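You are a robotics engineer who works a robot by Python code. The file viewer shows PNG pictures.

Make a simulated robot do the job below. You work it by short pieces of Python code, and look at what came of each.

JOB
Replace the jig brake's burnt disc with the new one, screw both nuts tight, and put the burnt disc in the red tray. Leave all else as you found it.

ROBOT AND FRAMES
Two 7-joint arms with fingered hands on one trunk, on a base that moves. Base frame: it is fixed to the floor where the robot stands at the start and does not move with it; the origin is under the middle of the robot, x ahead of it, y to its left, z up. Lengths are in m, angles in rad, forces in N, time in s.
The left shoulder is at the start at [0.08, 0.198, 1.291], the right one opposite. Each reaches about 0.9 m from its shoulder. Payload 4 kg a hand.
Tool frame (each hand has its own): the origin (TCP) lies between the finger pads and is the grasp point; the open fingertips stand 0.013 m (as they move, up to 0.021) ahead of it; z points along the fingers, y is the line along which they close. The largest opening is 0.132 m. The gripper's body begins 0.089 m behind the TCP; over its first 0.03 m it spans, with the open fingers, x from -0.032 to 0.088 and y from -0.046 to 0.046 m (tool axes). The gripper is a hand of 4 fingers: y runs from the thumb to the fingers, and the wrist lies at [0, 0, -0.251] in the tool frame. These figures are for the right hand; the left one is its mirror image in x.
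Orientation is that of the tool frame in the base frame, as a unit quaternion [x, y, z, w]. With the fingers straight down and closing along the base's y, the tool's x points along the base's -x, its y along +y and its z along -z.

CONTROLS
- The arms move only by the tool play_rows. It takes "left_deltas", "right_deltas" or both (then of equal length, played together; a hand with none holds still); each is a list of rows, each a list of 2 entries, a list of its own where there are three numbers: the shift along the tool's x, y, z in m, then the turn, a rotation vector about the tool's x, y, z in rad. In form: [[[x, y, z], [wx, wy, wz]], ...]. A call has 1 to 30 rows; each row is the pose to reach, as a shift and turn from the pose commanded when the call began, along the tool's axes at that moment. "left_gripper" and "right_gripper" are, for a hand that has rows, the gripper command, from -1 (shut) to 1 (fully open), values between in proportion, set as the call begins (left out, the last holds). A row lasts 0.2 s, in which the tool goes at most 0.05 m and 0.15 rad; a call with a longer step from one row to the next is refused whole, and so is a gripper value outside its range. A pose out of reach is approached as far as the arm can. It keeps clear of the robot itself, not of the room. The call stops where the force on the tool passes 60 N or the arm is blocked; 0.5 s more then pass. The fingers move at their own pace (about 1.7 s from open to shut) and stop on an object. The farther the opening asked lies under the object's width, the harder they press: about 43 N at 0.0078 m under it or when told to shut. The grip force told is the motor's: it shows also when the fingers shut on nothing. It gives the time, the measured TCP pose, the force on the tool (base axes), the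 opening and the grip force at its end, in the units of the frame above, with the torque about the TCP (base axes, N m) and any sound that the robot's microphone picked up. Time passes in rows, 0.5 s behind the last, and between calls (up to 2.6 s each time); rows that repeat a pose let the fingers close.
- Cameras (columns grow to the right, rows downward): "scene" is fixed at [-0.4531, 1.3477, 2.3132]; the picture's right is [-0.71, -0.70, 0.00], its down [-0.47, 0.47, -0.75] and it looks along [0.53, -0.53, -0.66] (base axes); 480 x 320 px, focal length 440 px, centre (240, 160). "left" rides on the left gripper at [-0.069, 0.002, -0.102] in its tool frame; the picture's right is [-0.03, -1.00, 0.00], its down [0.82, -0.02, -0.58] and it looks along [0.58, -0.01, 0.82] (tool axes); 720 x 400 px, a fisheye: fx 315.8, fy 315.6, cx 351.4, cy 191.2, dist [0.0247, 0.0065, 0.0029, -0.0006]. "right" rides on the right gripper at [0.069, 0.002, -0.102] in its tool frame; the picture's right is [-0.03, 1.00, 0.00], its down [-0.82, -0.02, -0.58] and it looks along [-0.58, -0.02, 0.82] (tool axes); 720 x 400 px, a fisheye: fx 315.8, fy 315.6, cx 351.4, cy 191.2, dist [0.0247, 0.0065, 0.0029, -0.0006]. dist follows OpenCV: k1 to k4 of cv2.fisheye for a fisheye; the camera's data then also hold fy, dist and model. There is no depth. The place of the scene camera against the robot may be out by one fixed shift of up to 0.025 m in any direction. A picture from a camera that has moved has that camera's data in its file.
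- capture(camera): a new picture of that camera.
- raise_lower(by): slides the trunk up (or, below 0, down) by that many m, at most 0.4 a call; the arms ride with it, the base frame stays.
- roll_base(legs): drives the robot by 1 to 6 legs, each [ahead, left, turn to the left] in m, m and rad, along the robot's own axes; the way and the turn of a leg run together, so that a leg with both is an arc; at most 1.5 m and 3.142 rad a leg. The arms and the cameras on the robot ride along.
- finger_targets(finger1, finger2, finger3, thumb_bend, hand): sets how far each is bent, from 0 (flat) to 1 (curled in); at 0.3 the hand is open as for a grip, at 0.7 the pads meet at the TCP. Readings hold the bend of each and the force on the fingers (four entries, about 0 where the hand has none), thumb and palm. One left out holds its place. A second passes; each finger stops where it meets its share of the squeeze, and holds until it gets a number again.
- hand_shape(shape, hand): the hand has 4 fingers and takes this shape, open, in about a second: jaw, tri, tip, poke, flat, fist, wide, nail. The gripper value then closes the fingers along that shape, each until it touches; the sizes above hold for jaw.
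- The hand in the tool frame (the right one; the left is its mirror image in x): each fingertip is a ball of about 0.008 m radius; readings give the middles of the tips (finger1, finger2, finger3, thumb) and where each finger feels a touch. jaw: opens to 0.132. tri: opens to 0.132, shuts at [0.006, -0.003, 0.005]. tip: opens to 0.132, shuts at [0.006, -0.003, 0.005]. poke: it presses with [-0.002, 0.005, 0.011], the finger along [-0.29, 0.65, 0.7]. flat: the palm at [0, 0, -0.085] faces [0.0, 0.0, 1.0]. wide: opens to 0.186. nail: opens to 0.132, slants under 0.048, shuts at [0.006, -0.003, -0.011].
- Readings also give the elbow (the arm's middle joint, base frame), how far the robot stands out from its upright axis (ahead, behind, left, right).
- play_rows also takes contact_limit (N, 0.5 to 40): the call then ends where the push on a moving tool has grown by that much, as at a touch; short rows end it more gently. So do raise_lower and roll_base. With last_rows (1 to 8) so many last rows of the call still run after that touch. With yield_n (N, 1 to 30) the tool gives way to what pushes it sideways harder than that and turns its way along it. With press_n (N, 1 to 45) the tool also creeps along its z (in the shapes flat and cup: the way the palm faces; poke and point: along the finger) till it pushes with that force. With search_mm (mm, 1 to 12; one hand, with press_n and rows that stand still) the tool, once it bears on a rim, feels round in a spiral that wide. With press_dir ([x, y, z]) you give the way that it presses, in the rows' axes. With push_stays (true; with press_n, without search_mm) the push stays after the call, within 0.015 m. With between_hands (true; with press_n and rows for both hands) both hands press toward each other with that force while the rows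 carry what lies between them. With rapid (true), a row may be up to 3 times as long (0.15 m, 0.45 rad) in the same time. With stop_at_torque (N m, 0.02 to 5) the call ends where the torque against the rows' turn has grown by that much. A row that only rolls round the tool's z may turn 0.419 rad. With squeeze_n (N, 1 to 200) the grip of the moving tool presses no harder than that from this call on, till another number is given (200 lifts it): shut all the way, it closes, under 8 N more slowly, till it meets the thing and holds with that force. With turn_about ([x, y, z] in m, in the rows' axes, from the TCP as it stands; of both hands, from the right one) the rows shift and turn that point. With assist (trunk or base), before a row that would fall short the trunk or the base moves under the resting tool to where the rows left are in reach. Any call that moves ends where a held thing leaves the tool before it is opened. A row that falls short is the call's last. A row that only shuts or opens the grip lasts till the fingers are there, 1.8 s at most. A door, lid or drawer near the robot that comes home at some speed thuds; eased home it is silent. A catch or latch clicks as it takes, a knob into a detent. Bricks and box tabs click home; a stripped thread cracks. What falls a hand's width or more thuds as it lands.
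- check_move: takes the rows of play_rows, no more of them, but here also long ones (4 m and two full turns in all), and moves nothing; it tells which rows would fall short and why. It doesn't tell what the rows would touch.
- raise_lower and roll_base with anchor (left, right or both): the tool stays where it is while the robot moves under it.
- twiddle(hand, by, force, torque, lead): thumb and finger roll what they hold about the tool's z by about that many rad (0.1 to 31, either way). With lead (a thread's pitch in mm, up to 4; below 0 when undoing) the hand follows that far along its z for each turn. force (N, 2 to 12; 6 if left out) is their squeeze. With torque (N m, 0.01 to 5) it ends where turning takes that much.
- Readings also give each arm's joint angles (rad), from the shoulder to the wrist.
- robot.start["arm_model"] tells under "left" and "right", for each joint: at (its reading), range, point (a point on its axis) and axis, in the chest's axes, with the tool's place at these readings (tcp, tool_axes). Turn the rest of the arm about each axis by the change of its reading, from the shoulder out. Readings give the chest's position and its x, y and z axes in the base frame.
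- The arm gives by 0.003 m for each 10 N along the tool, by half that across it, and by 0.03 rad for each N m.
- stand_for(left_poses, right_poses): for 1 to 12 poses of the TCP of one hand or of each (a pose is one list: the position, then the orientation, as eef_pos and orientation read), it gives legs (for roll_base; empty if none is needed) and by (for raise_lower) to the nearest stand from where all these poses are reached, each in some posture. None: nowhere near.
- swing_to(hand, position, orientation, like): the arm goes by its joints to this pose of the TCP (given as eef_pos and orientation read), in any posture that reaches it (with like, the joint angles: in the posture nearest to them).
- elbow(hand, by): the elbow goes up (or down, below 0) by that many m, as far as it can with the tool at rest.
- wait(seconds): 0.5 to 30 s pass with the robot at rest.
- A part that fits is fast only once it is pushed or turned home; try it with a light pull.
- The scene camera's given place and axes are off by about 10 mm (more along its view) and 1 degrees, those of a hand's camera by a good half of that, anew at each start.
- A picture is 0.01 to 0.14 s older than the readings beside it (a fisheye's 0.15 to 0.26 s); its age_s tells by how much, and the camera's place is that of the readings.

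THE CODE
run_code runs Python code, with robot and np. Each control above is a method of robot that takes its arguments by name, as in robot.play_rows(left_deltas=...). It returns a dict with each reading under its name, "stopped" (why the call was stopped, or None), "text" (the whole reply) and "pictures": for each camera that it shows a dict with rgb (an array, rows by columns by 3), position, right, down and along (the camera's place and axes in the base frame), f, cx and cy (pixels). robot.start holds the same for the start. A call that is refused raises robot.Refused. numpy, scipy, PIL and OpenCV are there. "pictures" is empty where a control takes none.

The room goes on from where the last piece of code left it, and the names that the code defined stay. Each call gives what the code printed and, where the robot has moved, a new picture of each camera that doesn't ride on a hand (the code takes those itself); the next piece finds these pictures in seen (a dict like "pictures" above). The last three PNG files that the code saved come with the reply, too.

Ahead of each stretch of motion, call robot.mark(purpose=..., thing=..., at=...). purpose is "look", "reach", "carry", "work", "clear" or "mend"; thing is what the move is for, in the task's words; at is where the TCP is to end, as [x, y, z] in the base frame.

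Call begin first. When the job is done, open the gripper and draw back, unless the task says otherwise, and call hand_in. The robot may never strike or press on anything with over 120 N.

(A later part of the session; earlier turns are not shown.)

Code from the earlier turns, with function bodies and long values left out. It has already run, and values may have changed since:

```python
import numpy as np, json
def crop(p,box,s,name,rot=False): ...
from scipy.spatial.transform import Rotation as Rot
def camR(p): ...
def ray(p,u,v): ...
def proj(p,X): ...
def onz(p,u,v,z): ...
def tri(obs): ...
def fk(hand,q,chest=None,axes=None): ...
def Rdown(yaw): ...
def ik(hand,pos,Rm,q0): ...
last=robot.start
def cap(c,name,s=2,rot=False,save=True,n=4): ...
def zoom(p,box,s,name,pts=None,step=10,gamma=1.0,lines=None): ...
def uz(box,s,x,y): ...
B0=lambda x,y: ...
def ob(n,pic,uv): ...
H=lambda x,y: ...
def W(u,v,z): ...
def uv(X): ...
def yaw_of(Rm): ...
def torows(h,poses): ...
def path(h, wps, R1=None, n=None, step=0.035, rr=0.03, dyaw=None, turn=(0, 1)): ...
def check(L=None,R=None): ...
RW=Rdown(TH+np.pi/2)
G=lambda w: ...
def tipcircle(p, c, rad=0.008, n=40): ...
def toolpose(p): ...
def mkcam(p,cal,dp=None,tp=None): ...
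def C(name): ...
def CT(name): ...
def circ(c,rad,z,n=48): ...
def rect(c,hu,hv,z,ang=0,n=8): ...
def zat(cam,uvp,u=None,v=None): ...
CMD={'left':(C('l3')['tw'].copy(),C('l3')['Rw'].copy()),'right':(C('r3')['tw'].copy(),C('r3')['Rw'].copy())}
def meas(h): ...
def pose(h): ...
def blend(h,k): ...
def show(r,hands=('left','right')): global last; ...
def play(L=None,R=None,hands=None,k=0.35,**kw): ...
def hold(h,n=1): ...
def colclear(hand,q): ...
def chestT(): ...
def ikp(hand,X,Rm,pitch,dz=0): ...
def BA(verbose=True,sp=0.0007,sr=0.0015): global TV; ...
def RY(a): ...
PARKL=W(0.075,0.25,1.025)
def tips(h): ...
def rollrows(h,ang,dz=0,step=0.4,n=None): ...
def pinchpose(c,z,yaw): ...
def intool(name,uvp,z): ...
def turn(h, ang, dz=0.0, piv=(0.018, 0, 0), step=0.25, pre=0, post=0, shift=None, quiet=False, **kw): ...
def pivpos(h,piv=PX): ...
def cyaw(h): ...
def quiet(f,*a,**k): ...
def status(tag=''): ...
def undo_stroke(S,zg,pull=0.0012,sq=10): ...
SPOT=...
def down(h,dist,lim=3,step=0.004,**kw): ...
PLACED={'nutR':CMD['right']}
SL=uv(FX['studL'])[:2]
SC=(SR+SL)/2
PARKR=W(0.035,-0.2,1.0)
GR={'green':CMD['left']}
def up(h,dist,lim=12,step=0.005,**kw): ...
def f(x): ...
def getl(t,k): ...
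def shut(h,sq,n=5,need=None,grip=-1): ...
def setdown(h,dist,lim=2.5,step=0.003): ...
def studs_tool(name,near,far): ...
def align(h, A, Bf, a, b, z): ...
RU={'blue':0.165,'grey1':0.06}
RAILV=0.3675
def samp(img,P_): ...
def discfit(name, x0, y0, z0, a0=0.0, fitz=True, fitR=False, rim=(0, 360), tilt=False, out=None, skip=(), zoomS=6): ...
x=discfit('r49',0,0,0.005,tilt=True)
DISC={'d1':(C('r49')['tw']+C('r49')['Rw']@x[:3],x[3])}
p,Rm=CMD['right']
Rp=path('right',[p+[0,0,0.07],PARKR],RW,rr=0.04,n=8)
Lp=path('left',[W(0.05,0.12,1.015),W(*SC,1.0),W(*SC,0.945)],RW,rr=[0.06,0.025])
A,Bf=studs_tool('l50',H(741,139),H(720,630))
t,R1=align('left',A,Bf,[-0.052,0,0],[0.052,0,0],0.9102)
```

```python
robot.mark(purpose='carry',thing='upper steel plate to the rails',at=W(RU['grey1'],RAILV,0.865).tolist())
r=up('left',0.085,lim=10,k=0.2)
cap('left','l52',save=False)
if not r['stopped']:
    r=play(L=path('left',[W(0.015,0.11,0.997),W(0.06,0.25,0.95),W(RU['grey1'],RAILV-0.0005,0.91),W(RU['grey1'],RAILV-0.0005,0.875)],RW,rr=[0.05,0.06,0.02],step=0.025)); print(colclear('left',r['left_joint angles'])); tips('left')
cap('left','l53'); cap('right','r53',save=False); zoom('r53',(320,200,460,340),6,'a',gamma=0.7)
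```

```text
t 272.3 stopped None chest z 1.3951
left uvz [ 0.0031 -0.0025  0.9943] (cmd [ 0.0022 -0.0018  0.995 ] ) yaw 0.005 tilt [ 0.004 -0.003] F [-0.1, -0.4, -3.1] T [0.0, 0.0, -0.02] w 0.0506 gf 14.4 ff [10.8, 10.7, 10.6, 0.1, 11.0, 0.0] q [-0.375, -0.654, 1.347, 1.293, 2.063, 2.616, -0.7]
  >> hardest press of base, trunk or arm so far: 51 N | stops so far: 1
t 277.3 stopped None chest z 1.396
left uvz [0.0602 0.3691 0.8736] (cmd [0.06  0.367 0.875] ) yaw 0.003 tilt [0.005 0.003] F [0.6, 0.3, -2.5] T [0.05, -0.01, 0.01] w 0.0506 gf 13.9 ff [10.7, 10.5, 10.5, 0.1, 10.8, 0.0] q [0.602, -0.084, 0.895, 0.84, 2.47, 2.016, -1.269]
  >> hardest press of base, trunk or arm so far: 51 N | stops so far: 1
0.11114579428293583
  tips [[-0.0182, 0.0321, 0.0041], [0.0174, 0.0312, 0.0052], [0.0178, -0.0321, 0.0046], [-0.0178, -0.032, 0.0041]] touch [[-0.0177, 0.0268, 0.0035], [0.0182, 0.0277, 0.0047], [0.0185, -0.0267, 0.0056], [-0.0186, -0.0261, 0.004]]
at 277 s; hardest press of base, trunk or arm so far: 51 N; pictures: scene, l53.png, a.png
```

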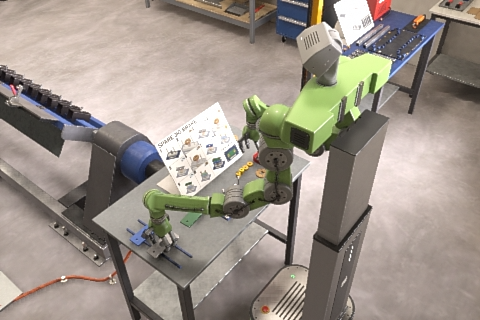

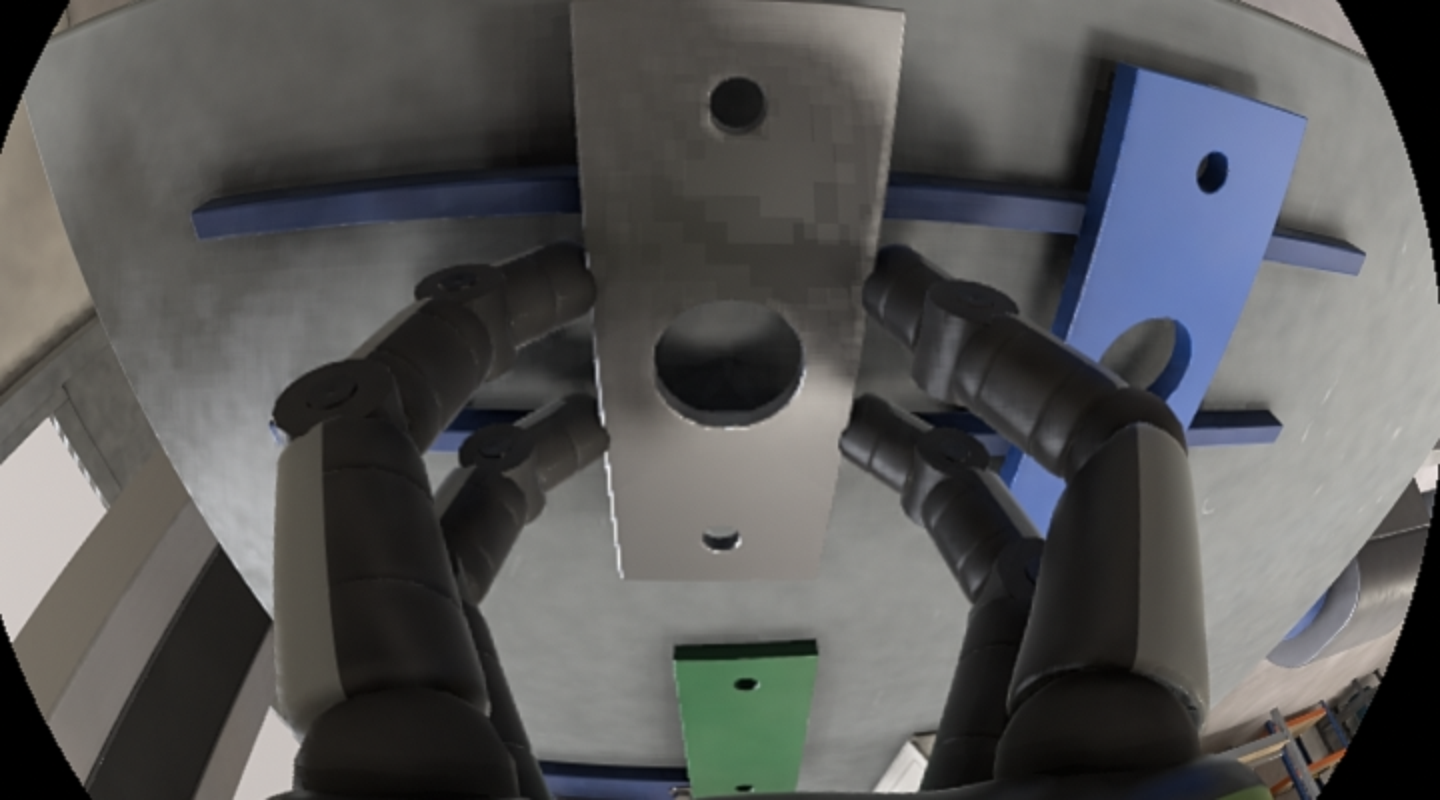

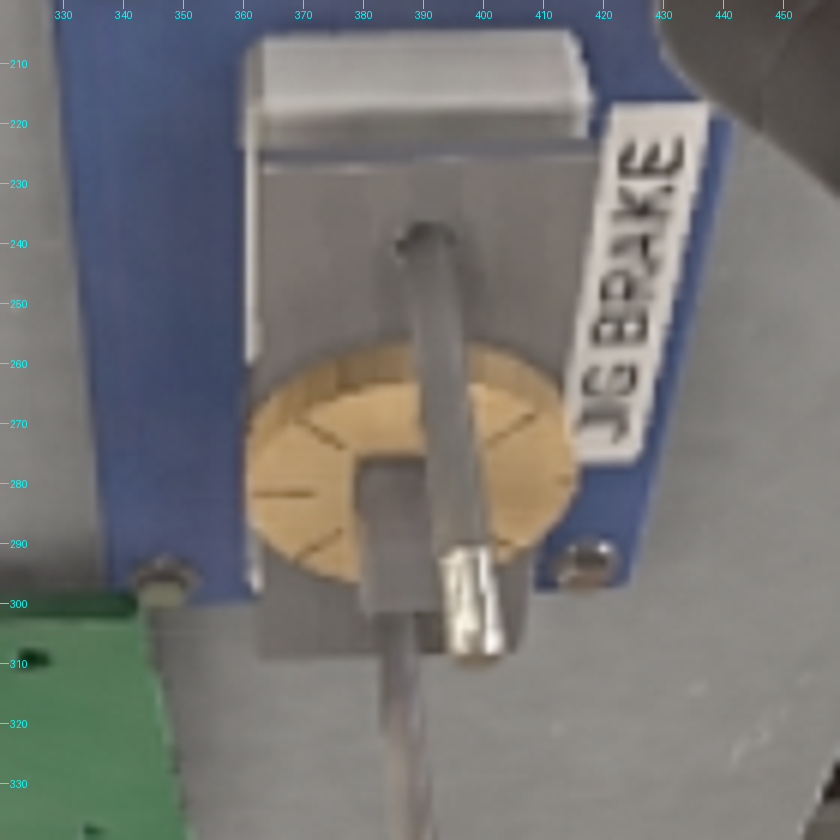

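```python
p,Rm=CMD['left']; t=W(RU['grey1'],RAILV-0.0008,0.871)
rows=[(t,Rm)]+[(t-[0,0,0.003*k],Rm) for k in range(1,5)]
r=play(L=rows,contact_limit=4); tips('left'); PLACED['g1']=CMD['left']
p,Rm=CMD['left']
robot.mark(purpose='clear',thing='steel plate on the rails',at=PARKL.tolist())
r=quiet(play,L=[(p,Rm)]*3,left_gripper=G(0.072),k=0.3); cap('left','l54')
print(uv(CMD['left'][0]),last['left_finger forces'])
robot.mark(purpose='reach',thing='middle disc',at=W(*SC,0.904).tolist())
Lp=path('left',[p+[0,0,0.07],PARKL],RY(-0.2),rr=0.04,n=14)
Rp=path('right',[W(*SC,1.0),W(*SC,0.94)],RW,rr=0.025,n=14)
r=play(Lp,Rp)
cap('right','r55',save=False); x=discfit('r55',0,0,0.94-0.9025,out='a')
```

```text
t 278.8 stopped stopped in row 5 (left hand): the force on the tool changed by as much as was asked; the commanded pose now lies on the row's line, as far along as the tool got chest z 1.3959
left uvz [0.0613 0.3675 0.8659] (cmd [0.06   0.3667 0.859 ] ) yaw 0.004 tilt [0.002 0.004] F [0.5, 0.3, -1.8] T [-0.03, 0.03, -0.03] w 0.0506 gf 14.7 ff [11.0, 11.2, 11.2, 0.0, 11.4, 0.0] q [0.6, -0.075, 0.871, 0.836, 2.484, 1.99, -1.253]
  >> hardest press of base, trunk or arm so far: 51 N | stops so far: 1 | stopped in row 5 (left hand): the force on the tool changed by as much as was asked; the commanded pose now lies on the row's line, as far along as the tool got
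  tips [[-0.0182, 0.0321, 0.0041], [0.0174, 0.0312, 0.0052], [0.0178, -0.0321, 0.0046], [-0.0179, -0.0324, 0.0039]] touch [[-0.0179, 0.027, 0.0046], [0.018, 0.0275, 0.0048], [0.0175, -0.0272, 0.0056], [-0.0183, -0.0269, 0.0045]]
[0.0609 0.3674 0.8662] [0.0, 0.7, 0.6, 0.1, 0.0, 0.0]
t 284.5 stopped None chest z 1.3985
left uvz [0.0731 0.2489 1.0261] (cmd [0.075 0.25  1.025] ) yaw -0.204 tilt [-0.003 -0.006] F [-0.6, 0.3, 0.1] T [0.02, -0.03, 0.0] w 0.0729 gf 0.0 ff [0.0, 0.0, 0.0, 0.1, 0.1, 0.0] q [0.335, -0.375, 1.45, 0.888, 2.096, 2.583, -1.588]
right uvz [ 0.0027 -0.0007  0.9408] (cmd [ 0.0027 -0.0017  0.94  ] ) yaw 0.000 tilt [-0.002  0.003] F [0.9, -0.5, 0.2] T [0.0, -0.02, -0.03] w 0.0639 gf 0.2 ff [0.1, 0.1, 0.0, 0.0, 0.0, 0.0] q [-0.735, -0.143, 0.84, 1.211, 2.201, 2.447, -0.208]
  >> hardest press of base, trunk or arm so far: 51 N | stops so far: 1
disc r55 xyz [0.0007 0.0001 0.0391] ang -0.0060 R 0.0290 tilt [0. 0.] n 46 35 rms mm 0.08
at 285 s; hardest press of base, trunk or arm so far: 51 N; pictures: scene, l54.png, a.png
```

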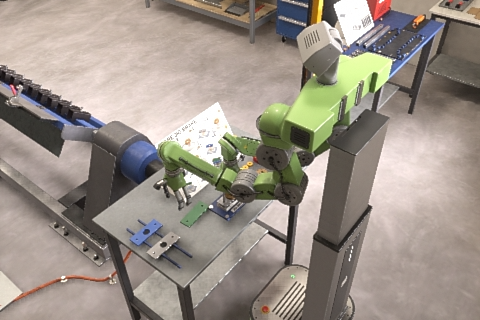

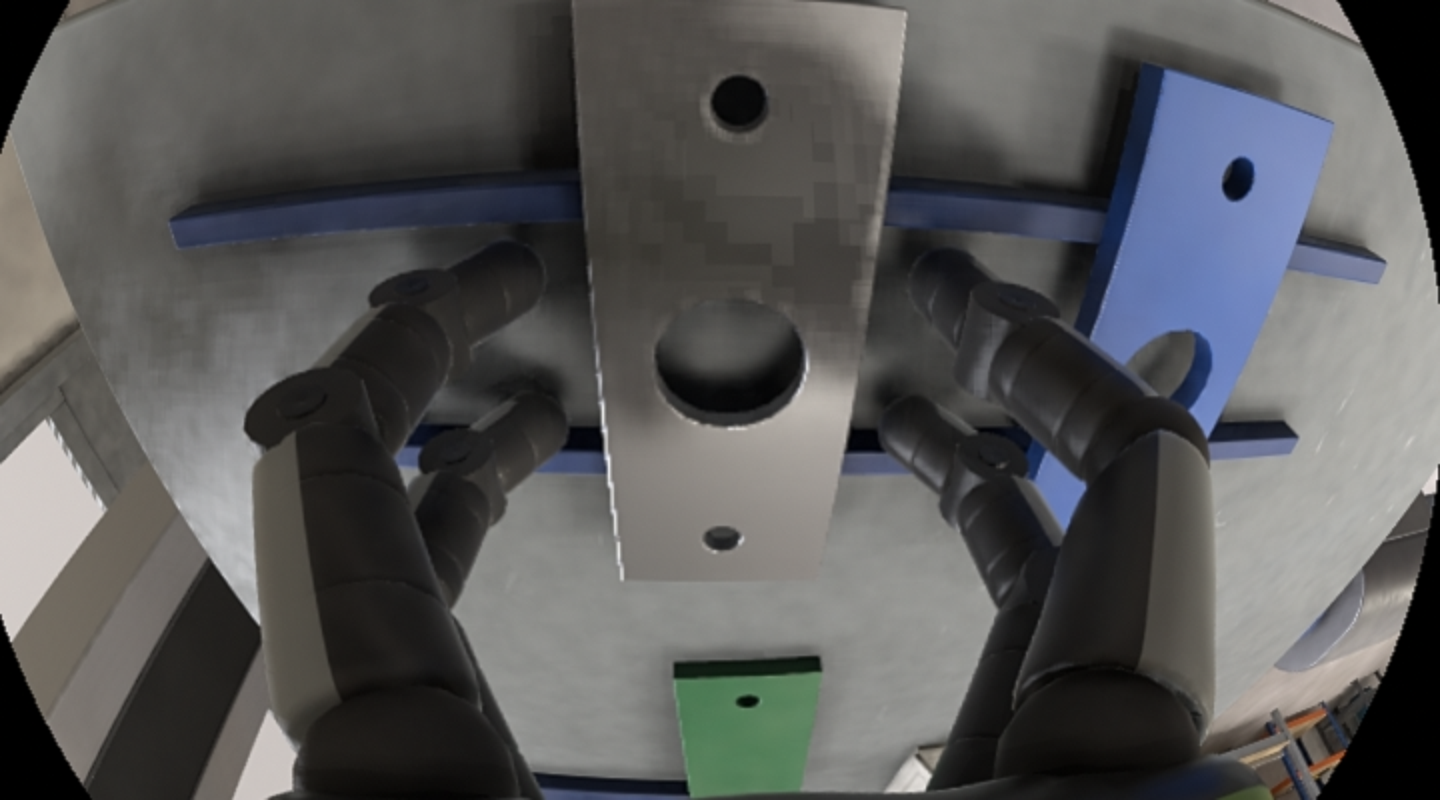

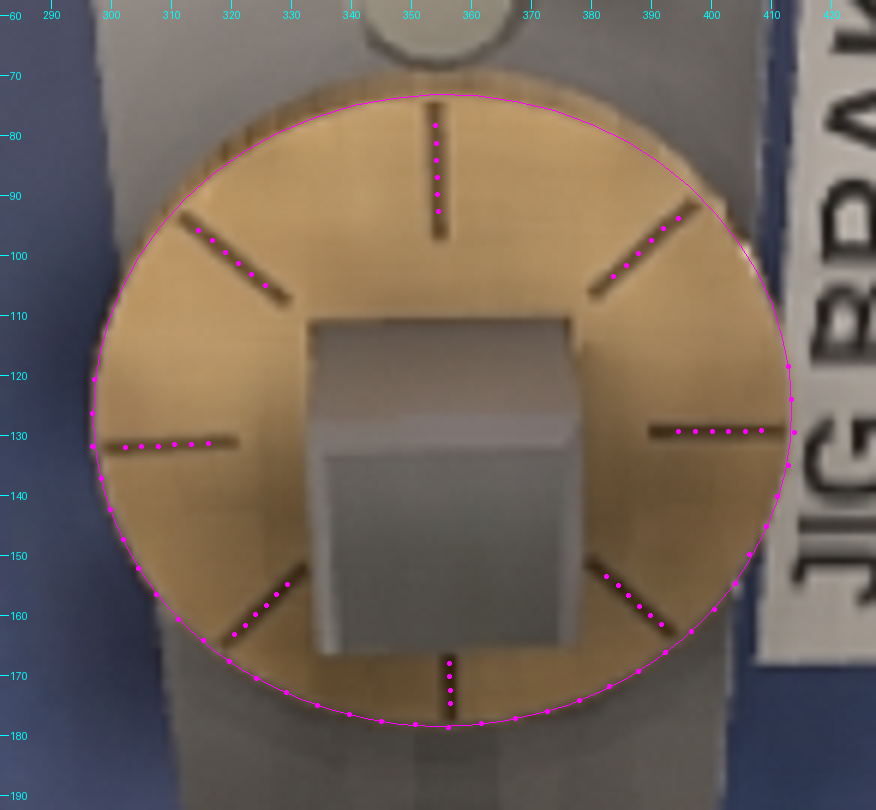

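```python
def todisc(x,zt=0.0027):
    p,Rm=CMD['right']; return p+Rm@(x[:3]-[0,0,zt]), Rm@Rot.from_rotvec([0,0,x[3]]).as_matrix()
def all4(h,f=2): return min(last[h+'_finger forces'][i] for i in (0,1,2,4))>f
t,R1=todisc(x)
r=quiet(play,R=path('right',[t],R1,n=6),k=0.2); print(uv(t))
ok=shut('right',10,n=5,grip=G(0.036)); GR['d2']=CMD['right']
cap('right','r56',save=False); x=discfit('r56',0,0,0.003)
if ok and all4('right'):
    robot.mark(purpose='carry',thing='middle disc to the table',at=W(*SPOT['d2'],0.864).tolist())
    r=up('right',0.034,lim=8,k=0.2)
    if not r['stopped'] and all4('right'):
        r=play(R=path('right',[W(*SC,0.998),W(SPOT['d2'][0],-0.13,0.998),W(*SPOT['d2'],0.93),W(*SPOT['d2'],0.871)],RW,rr=[0.015,0.04,0.03],step=0.025))
        if not r['stopped']: r=setdown('right',0.012,lim=3); PLACED['d2']=CMD['right']
cap('right','r57'); x=discfit('r57',0,0,0.003,tilt=True)
```

```text
[ 0.0026 -0.002   0.9039]
shut right w 0.043 gf 10.2 ff [8.6, 8.1, 8.8, 0.1, 7.8, 0.1] F [0.1, -0.05, 2.02]
disc r56 xyz [-0.0007 -0.0001  0.0031] ang 0.0029 R 0.0290 tilt [0. 0.] n 38 34 rms mm 0.25
t 289.4 stopped None chest z 1.3985
right uvz [ 0.0025 -0.0024  0.9385] (cmd [ 0.0025 -0.0019  0.9378] ) yaw 0.008 tilt [-0.003  0.001] F [-0.5, 0.3, 0.3] T [0.01, 0.0, -0.03] w 0.043 gf 10.0 ff [8.6, 8.2, 8.6, 0.0, 8.9, 0.1] q [-0.731, -0.141, 0.827, 1.215, 2.204, 2.44, -0.215]
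  >> hardest press of base, trunk or arm so far: 51 N | stops so far: 1
t 293.3 stopped None chest z 1.3988
right uvz [ 0.0052 -0.1617  0.8709] (cmd [ 0.005 -0.162  0.871] ) yaw -0.002 tilt [ 0.002 -0.001] F [0.1, -0.4, -0.6] T [-0.01, 0.0, 0.0] w 0.0431 gf 9.9 ff [8.9, 8.3, 8.9, 0.1, 8.8, 0.0] q [-0.36, -0.428, 0.775, 1.414, 2.368, 2.194, -0.412]
  >> hardest press of base, trunk or arm so far: 51 N | stops so far: 1
setdown right touch [ 0.0061 -0.1626  0.8648] F [0.7, 0.3, 0.1] ff [9.1, 8.8, 9.1, 0.1, 9.2, 0.0] 
disc r57 xyz [-0.0006  0.0001  0.0029] ang 0.0027 R 0.0290 tilt [ 0.0033 -0.0001] n 48 33 rms mm 0.23
at 295 s; hardest press of base, trunk or arm so far: 51 N; pictures: scene, r57.png
```

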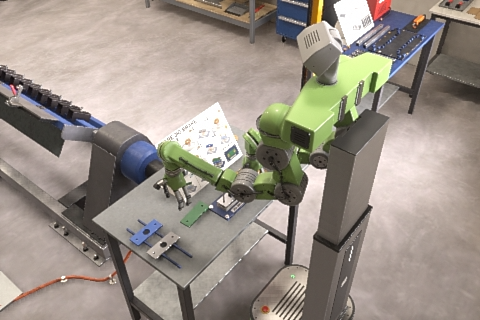

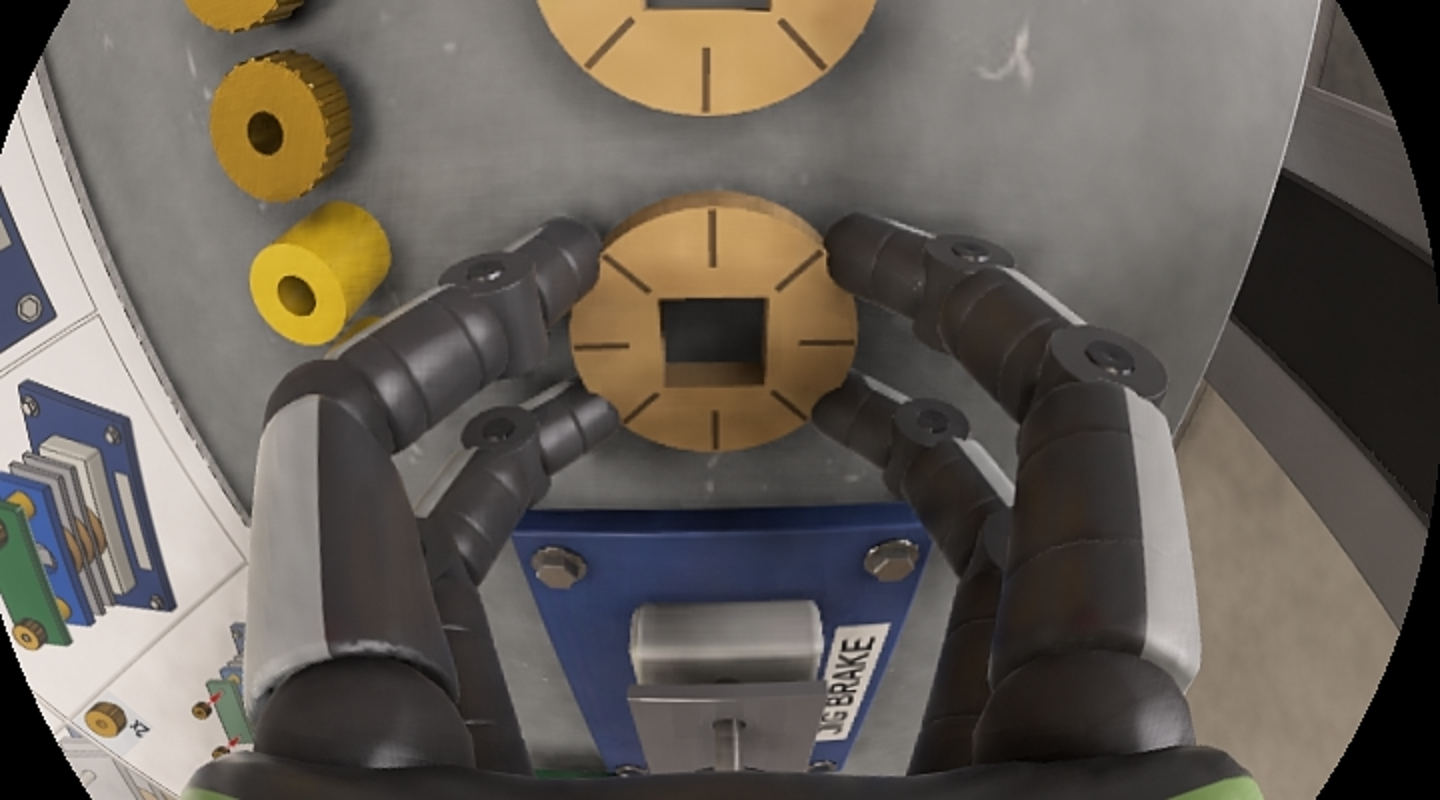

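```python
robot.mark(purpose='clear',thing='middle disc on the table',at=PARKR.tolist())
p,Rm=CMD['right']
r=quiet(play,R=[(p,Rm)]*2+[(p+[0,0,0.006],Rm)],right_gripper=G(0.064),k=0.3)
cap('right','r58',save=False); x=discfit('r58',0,0,0.012); DISC['d2']=(C('r58')['tw']+C('r58')['Rw']@x[:3],x[3])
p,Rm=CMD['right']
robot.mark(purpose='reach',thing='lower steel plate',at=W(*SC,0.896).tolist())
Rp=path('right',[p+[0,0,0.06],PARKR],RW,rr=0.04,n=7)
Lp=hold('left',2)+path('left',[W(0.05,0.12,1.015),W(*SC,1.0),W(*SC,0.945)],RW,rr=[0.06,0.025])
r=play(Lp,Rp)
cap('left','l59')
```

```text
disc r58 xyz [-0.0008 -0.0011  0.0108] ang 0.0218 R 0.0290 tilt [0. 0.] n 48 35 rms mm 0.05
t 300.5 stopped None chest z 1.4018
left uvz [ 0.001  -0.0027  0.9465] (cmd [ 0.0027 -0.0017  0.945 ] ) yaw -0.004 tilt [-0.004 -0.001] F [0.3, -0.1, -0.3] T [0.01, -0.02, 0.01] w 0.0729 gf 0.0 ff [0.0, 0.0, 0.0, 0.0, 0.0, 0.0] q [-0.374, -0.485, 0.962, 1.466, 2.136, 2.529, -0.637]
right uvz [ 0.0345 -0.1994  0.9998] (cmd [ 0.035 -0.2    1.   ] ) yaw -0.000 tilt [0.002 0.002] F [-0.1, 0.1, 0.3] T [-0.03, 0.01, 0.04] w 0.0636 gf 0.2 ff [0.1, 0.1, 0.1, 0.1, 0.0, 0.0] q [-0.227, -0.548, 1.288, 1.253, 2.049, 2.637, -0.867]
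  >> hardest press of base, trunk or arm so far: 51 N | stops so far: 1
at 301 s; hardest press of base, trunk or arm so far: 51 N; pictures: scene, l59.png
```

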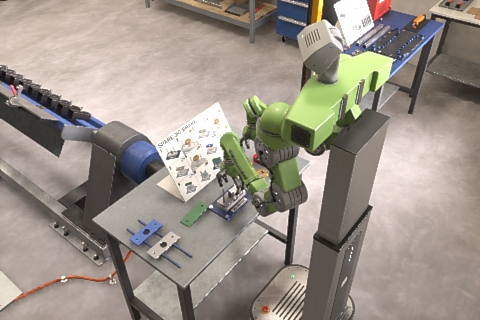

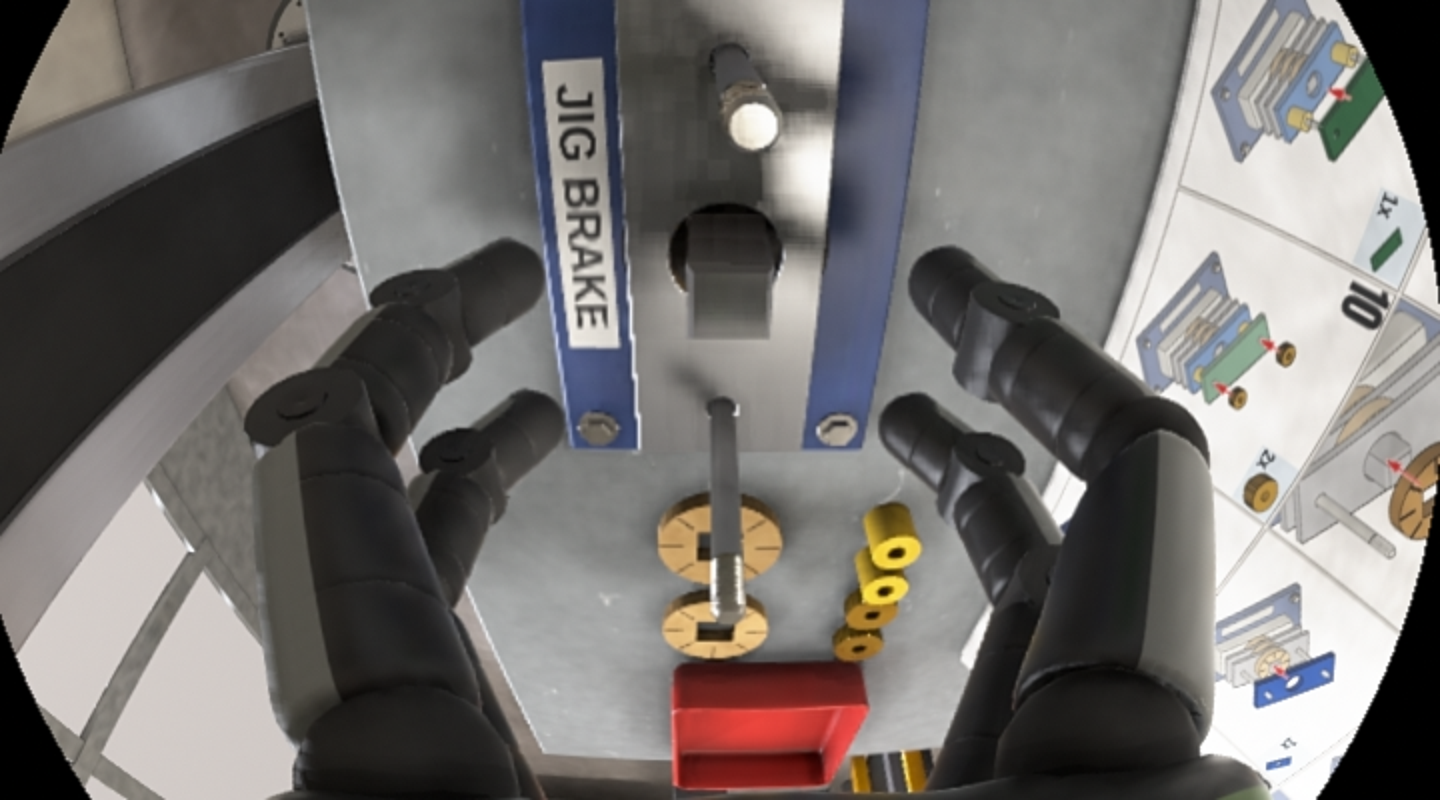

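```python
A,Bf=studs_tool('l59',H(753,126),H(729,613)); print(A,Bf)
t,R1=align('left',A,Bf,[-0.052,0,0],[0.052,0,0],0.8953)
r=play(L=path('left',[t],R1,n=7),k=0.2)
ok=shut('left',14,n=5,grip=G(0.045)); tips('left'); print(uv(meas('left')[0]))
GR['g2']=CMD['left']
cap('left','l60'); cap('right','r60',save=False); zoom('r60',(320,200,460,340),6,'a',gamma=0.7)
```

```text
[-0.0537 -0.0007 -0.0221] [ 0.0494 -0.0014 -0.0221]
  align shift uv [0.001  0.0021] turn 0.0070 span 0.1031 / 0.1040
t 302.2 stopped None chest z 1.4018
left uvz [ 0.0023 -0.0007  0.8959] (cmd [0.0031 0.     0.8953] ) yaw 0.004 tilt [-0.006  0.001] F [-0.1, 0.2, 0.3] T [-0.03, 0.02, 0.0] w 0.0729 gf 0.0 ff [0.0, 0.0, 0.1, 0.1, 0.0, 0.1] q [-0.367, -0.412, 0.768, 1.478, 2.286, 2.325, -0.485]
  >> hardest press of base, trunk or arm so far: 51 N | stops so far: 1
shut left w 0.0495 gf 13.6 ff [12.1, 12.2, 11.7, 0.0, 12.3, 0.0] F [-0.26, -0.05, -0.11]
  tips [[-0.0174, 0.0321, 0.0048], [0.0186, 0.0324, 0.0049], [0.0183, -0.0319, 0.005], [-0.0178, -0.032, 0.0056]] touch [[-0.0182, 0.0272, 0.0051], [0.0177, 0.0273, 0.0047], [0.0186, -0.027, 0.005], [-0.018, -0.0269, 0.0046]]
[ 0.0022 -0.0006  0.8957]
at 304 s; hardest press of base, trunk or arm so far: 51 N; pictures: scene, l60.png, a.png
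```

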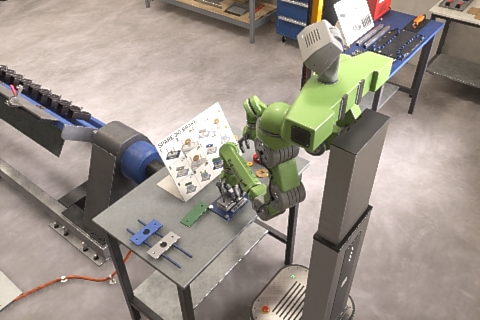

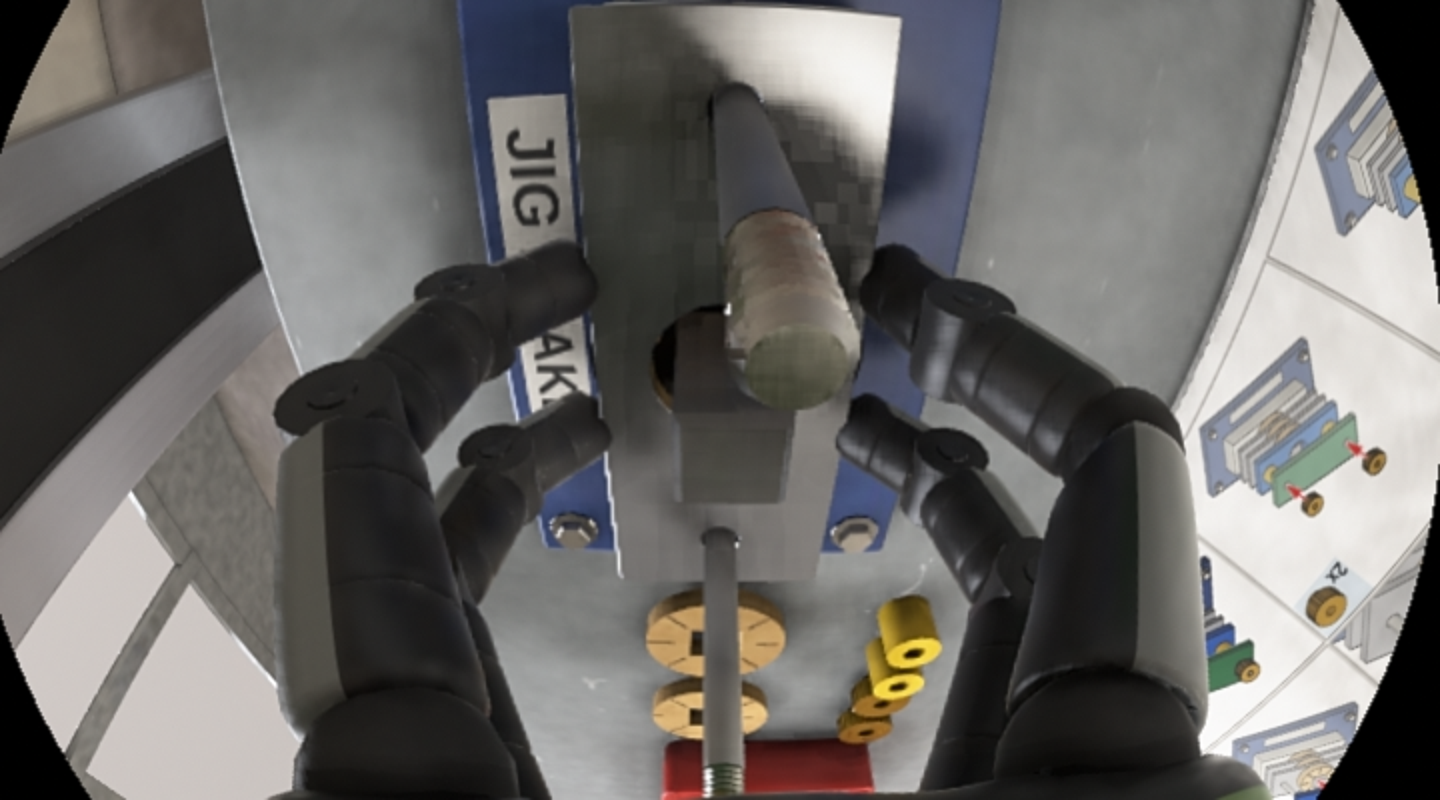

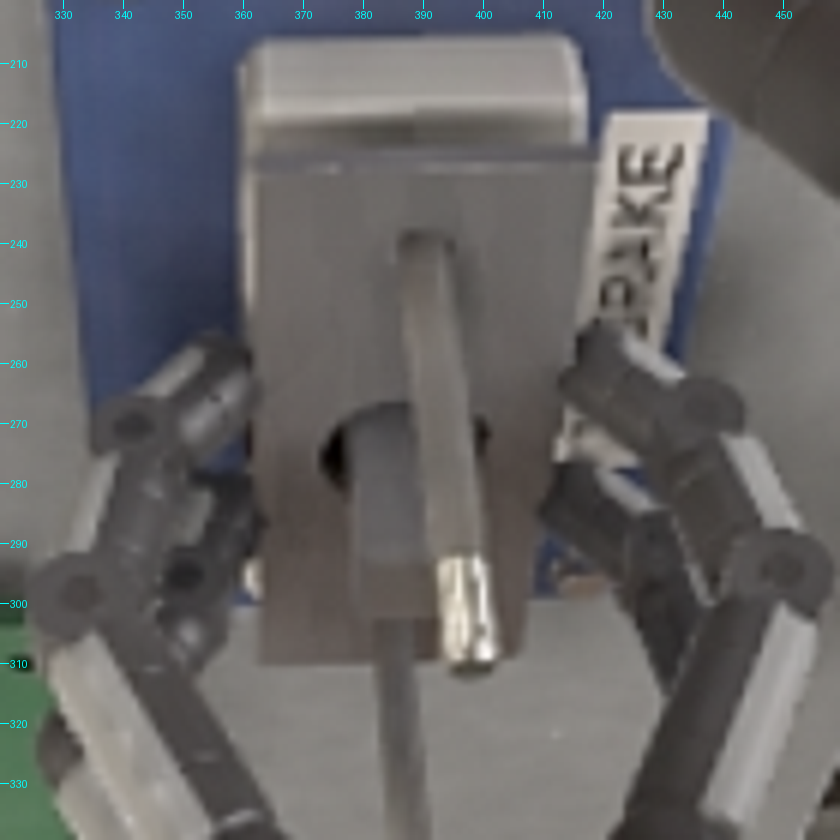

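```python
HOLDL=W(0.07,0.25,0.99)
robot.mark(purpose='carry',thing='lower steel plate off the studs, held aside',at=HOLDL.tolist())
r=up('left',0.1,lim=10,k=0.2)
cap('left','l61',save=False)
if not r['stopped']:
    r=play(L=path('left',[W(0.015,0.11,0.997),HOLDL],RY(-0.2),rr=0.05,step=0.025,turn=(0.35,1))); print(colclear('left',r['left_joint angles']))
    if not r['stopped']:
        robot.mark(purpose='reach',thing='burnt disc',at=W(*SC,0.89).tolist())
        r=play(R=path('right',[W(*SC,1.0),W(*SC,0.94)],RW,rr=0.025,n=12))
cap('right','r62'); cap('left','l62')
```

```text
t 308.5 stopped None chest z 1.4018
left uvz [ 0.0021 -0.      0.9954] (cmd [ 0.0029 -0.0001  0.9954] ) yaw 0.004 tilt [-0.006 -0.001] F [0.0, -0.4, -2.7] T [0.0, -0.01, -0.01] w 0.0495 gf 14.4 ff [12.2, 12.1, 11.7, 0.1, 12.6, 0.0] q [-0.367, -0.576, 1.211, 1.381, 1.976, 2.723, -0.798]
  >> hardest press of base, trunk or arm so far: 51 N | stops so far: 1
t 312.6 stopped None chest z 1.4026
left uvz [0.0699 0.2496 0.9902] (cmd [0.07 0.25 0.99] ) yaw -0.199 tilt [ 0.003 -0.003] F [-0.6, -0.5, -2.4] T [0.0, -0.01, 0.0] w 0.0492 gf 14.0 ff [11.9, 12.0, 11.7, 0.0, 12.5, 0.1] q [0.34, -0.374, 1.299, 0.991, 2.19, 2.463, -1.494]
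  >> hardest press of base, trunk or arm so far: 51 N | stops so far: 1
0.05398137904331082
t 316.0 stopped None chest z 1.4028
right uvz [ 0.0017 -0.0018  0.9402] (cmd [ 0.0027 -0.0017  0.94  ] ) yaw -0.000 tilt [-0.001  0.001] F [1.0, -0.3, 0.8] T [0.0, -0.03, -0.02] w 0.0636 gf 0.0 ff [0.1, 0.1, 0.0, 0.1, 0.0, 0.1] q [-0.735, -0.126, 0.782, 1.253, 2.194, 2.452, -0.211]
  >> hardest press of base, trunk or arm so far: 51 N | stops so far: 1
at 316 s; hardest press of base, trunk or arm so far: 51 N; pictures: scene, r62.png, l62.png
```

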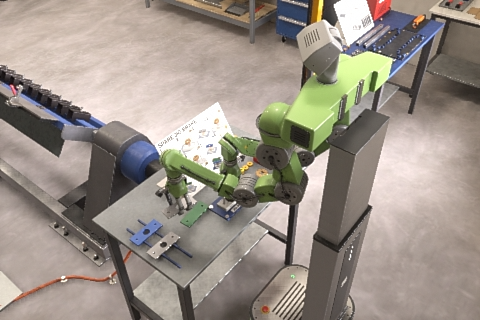

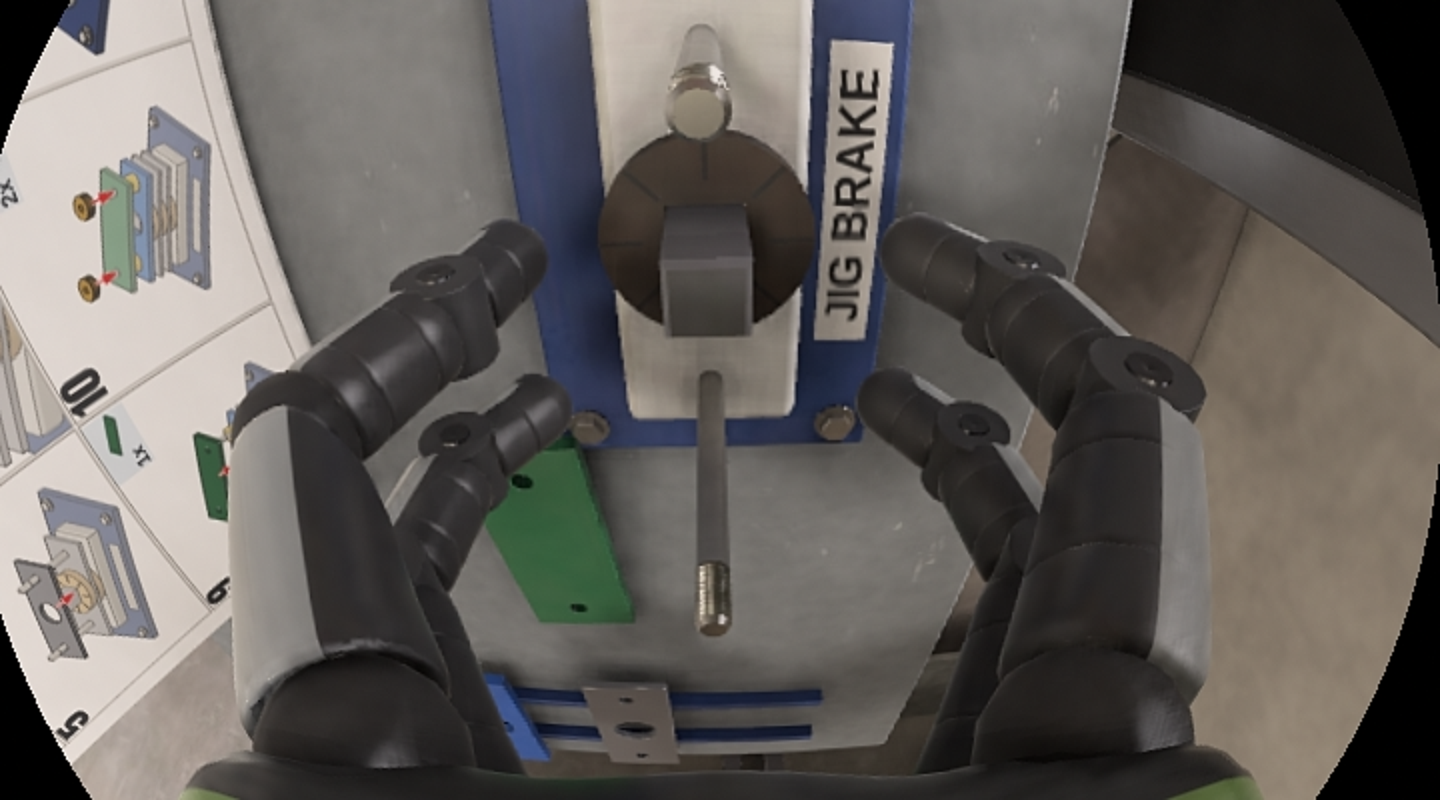

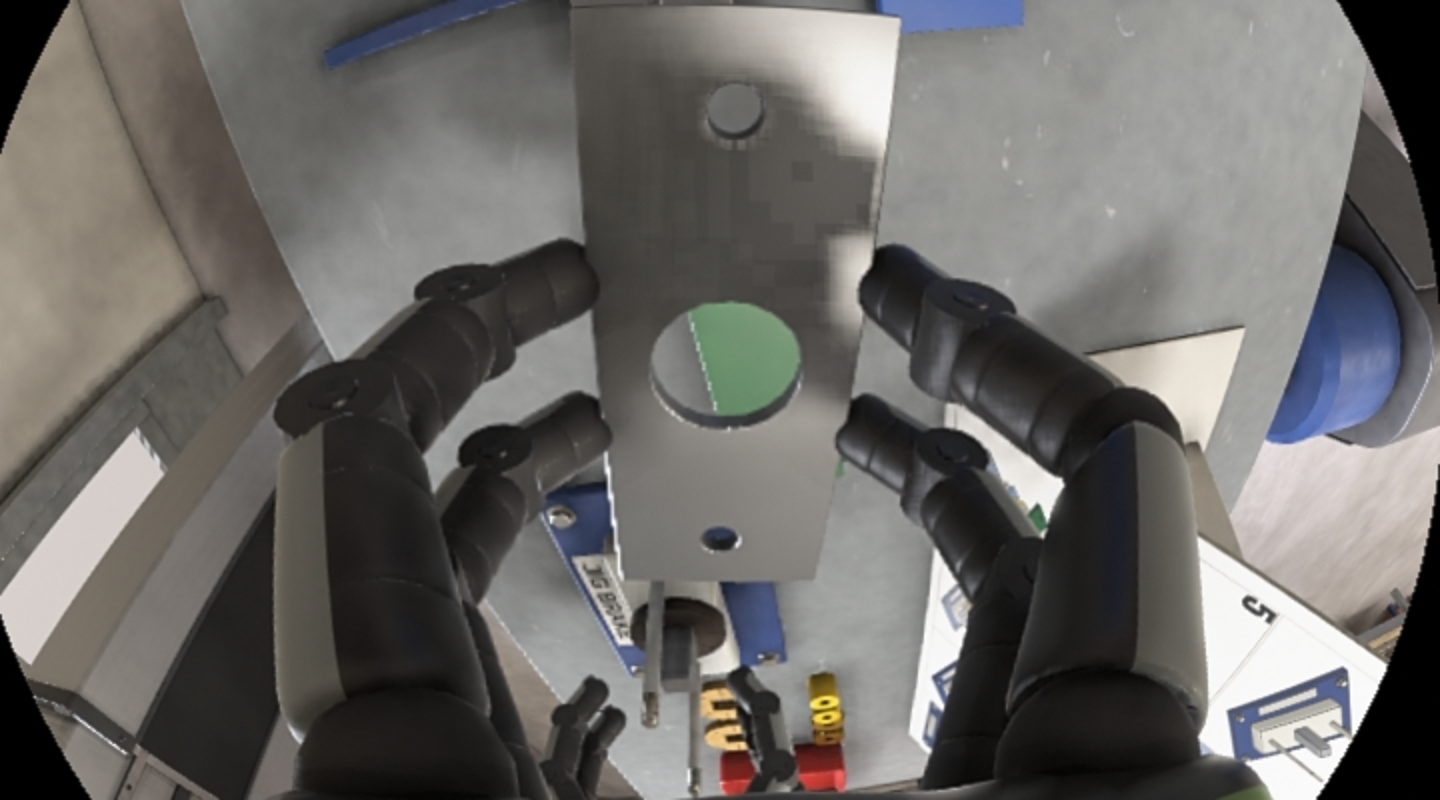

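```python
g5=(285,0,425,220); zoom('r62',g5,5,'a',gamma=0.55)
zoom('l62',(300,285,385,350),12,'b',gamma=0.55)
```

```text
at 316 s; hardest press of base, trunk or arm so far: 51 N; pictures: a.png, b.png
```

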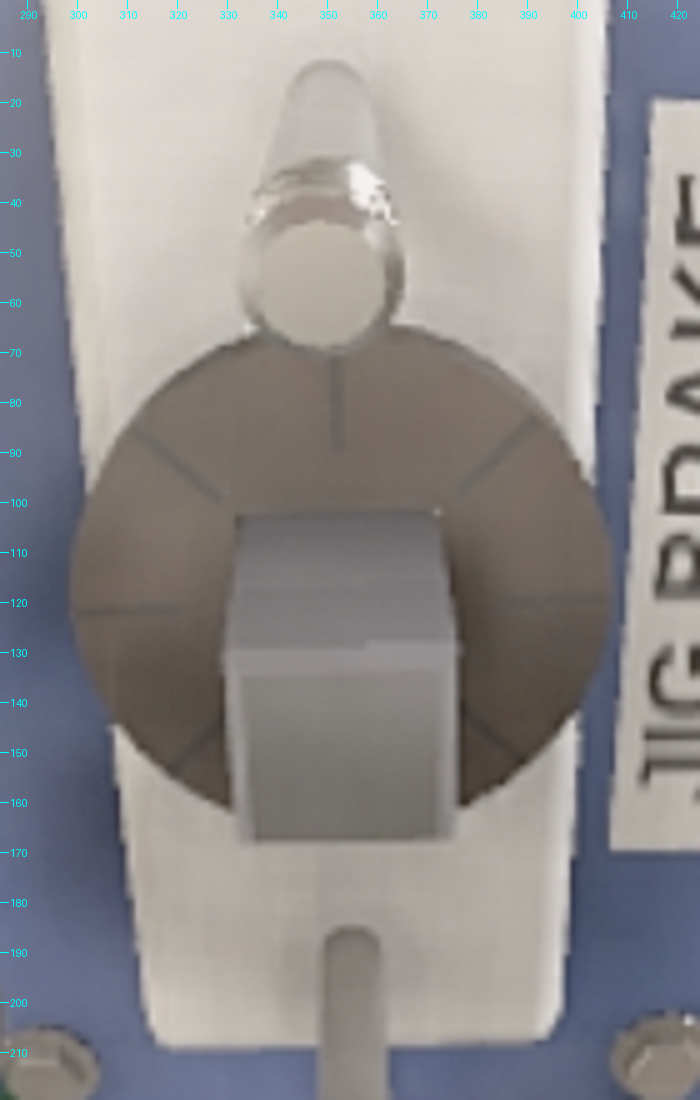

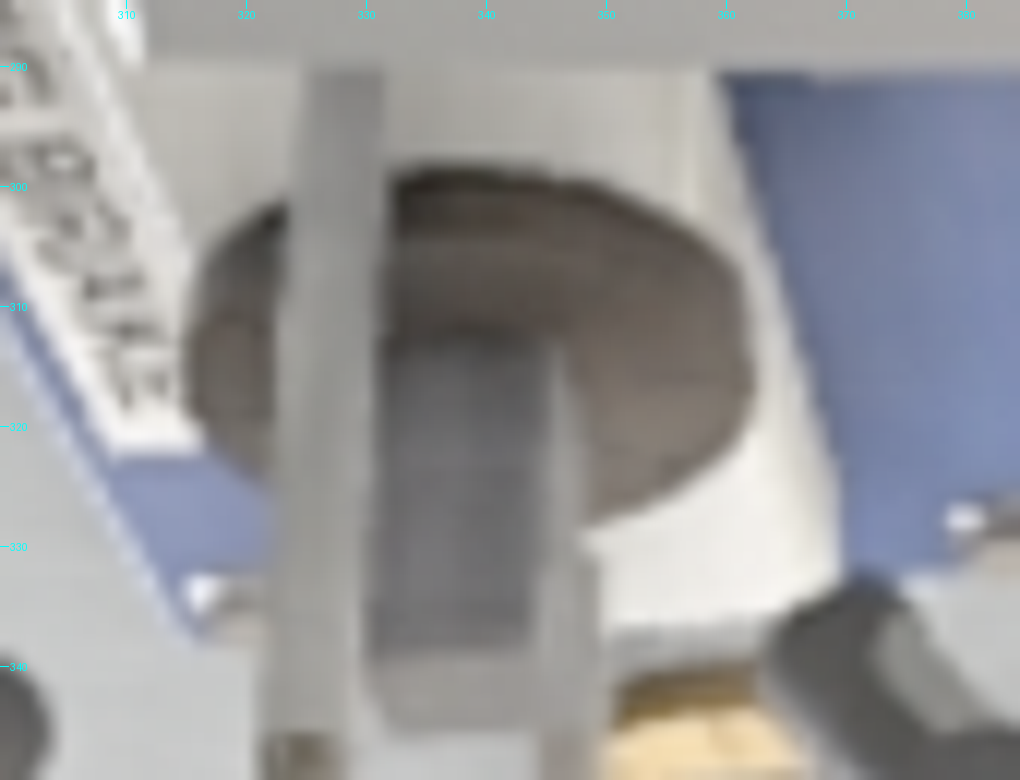

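```python
for z in [0.051,0.053,0.055]:
    a=intool('r62',uz(g5,5,72,612),z); b=intool('r62',uz(g5,5,611,599),z); print(z,np.linalg.norm(a-b),(a+b)/2,np.arctan2((b-a)[0],(b-a)[1]))
c=C('r62'); print('housing',[uv(onz(c,*uz(g5,5,x,y),0.877)) for x,y in [(113,730),(579,730),(60,180),(602,180)]],'stud foot',zat(c,uz(g5,5,352,950),v=SL[1]))
A,Bf=studs_tool('r62',uz(g5,5,322,285),H(713,629)); print(A,Bf)
```

```text
0.051 0.057388422037942914 [ 0.001  -0.0012  0.051 ] 0.0036478723281882144
0.053 0.058131769064859236 [ 0.0002 -0.0012  0.053 ] 0.0036478723281883397
0.055 0.058875116091775544 [-0.0007 -0.0012  0.055 ] 0.003647872328188463
housing [array([0.0305, 0.0182, 0.877 ]), array([-0.0253,  0.0195,  0.877 ]), array([ 0.0306, -0.0469,  0.877 ]), array([-0.0249, -0.0455,  0.877 ])] stud foot [0.0025 0.0503 0.8787]
[ 0.0519 -0.0014 -0.0284] [-0.0545 -0.0012 -0.0284]
at 316 s; hardest press of base, trunk or arm so far: 51 N; pictures: none, as the robot has not moved
```

```python
t,R1=todisc(np.array([0.0003,-0.0012,0.0526,0.0]),zt=0.0034)
r=play(R=path('right',[t+[0,0,0.014]],R1,n=5),k=0.2)
r=play(R=path('right',[t],R1,n=3),contact_limit=5,k=0.2)
ok=shut('right',10,n=5,grip=G(0.036)); tips('right'); GR['d3']=CMD['right']
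cap('right','r63')
```

```text
t 317.5 stopped None chest z 1.4028
right uvz [ 0.0025 -0.0024  0.904 ] (cmd [ 0.0035 -0.002   0.9049] ) yaw -0.000 tilt [-0.001 -0.   ] F [0.2, 0.7, -0.5] T [0.01, -0.04, -0.02] w 0.0636 gf 0.1 ff [0.0, 0.0, 0.1, 0.0, 0.0, 0.0] q [-0.733, -0.091, 0.661, 1.26, 2.297, 2.306, -0.11]
  >> hardest press of base, trunk or arm so far: 51 N | stops so far: 1
t 318.5 stopped None chest z 1.4028
right uvz [ 0.0032 -0.0021  0.8905] (cmd [ 0.0035 -0.002   0.8909] ) yaw -0.000 tilt [-0.001  0.   ] F [-0.2, -0.1, 0.1] T [0.01, -0.02, -0.01] w 0.0636 gf 0.0 ff [0.0, 0.0, 0.0, 0.0, 0.0, 0.0] q [-0.733, -0.077, 0.62, 1.253, 2.335, 2.248, -0.073]
  >> hardest press of base, trunk or arm so far: 51 N | stops so far: 1
shut right w 0.0434 gf 10.4 ff [8.6, 10.1, 9.1, 0.0, 8.6, 0.0] F [-0.48, -0.11, 2.56]
  tips [[0.0185, 0.0289, 0.0049], [-0.0179, 0.0289, 0.0051], [-0.0184, -0.0295, 0.0051], [0.0189, -0.0286, 0.0051]] touch [[0.0157, 0.0247, 0.0065], [-0.0158, 0.0248, 0.0066], [-0.0164, -0.024, 0.0069], [0.0157, -0.0244, 0.0048]]
at 320 s; hardest press of base, trunk or arm so far: 51 N; pictures: scene, r63.png
```

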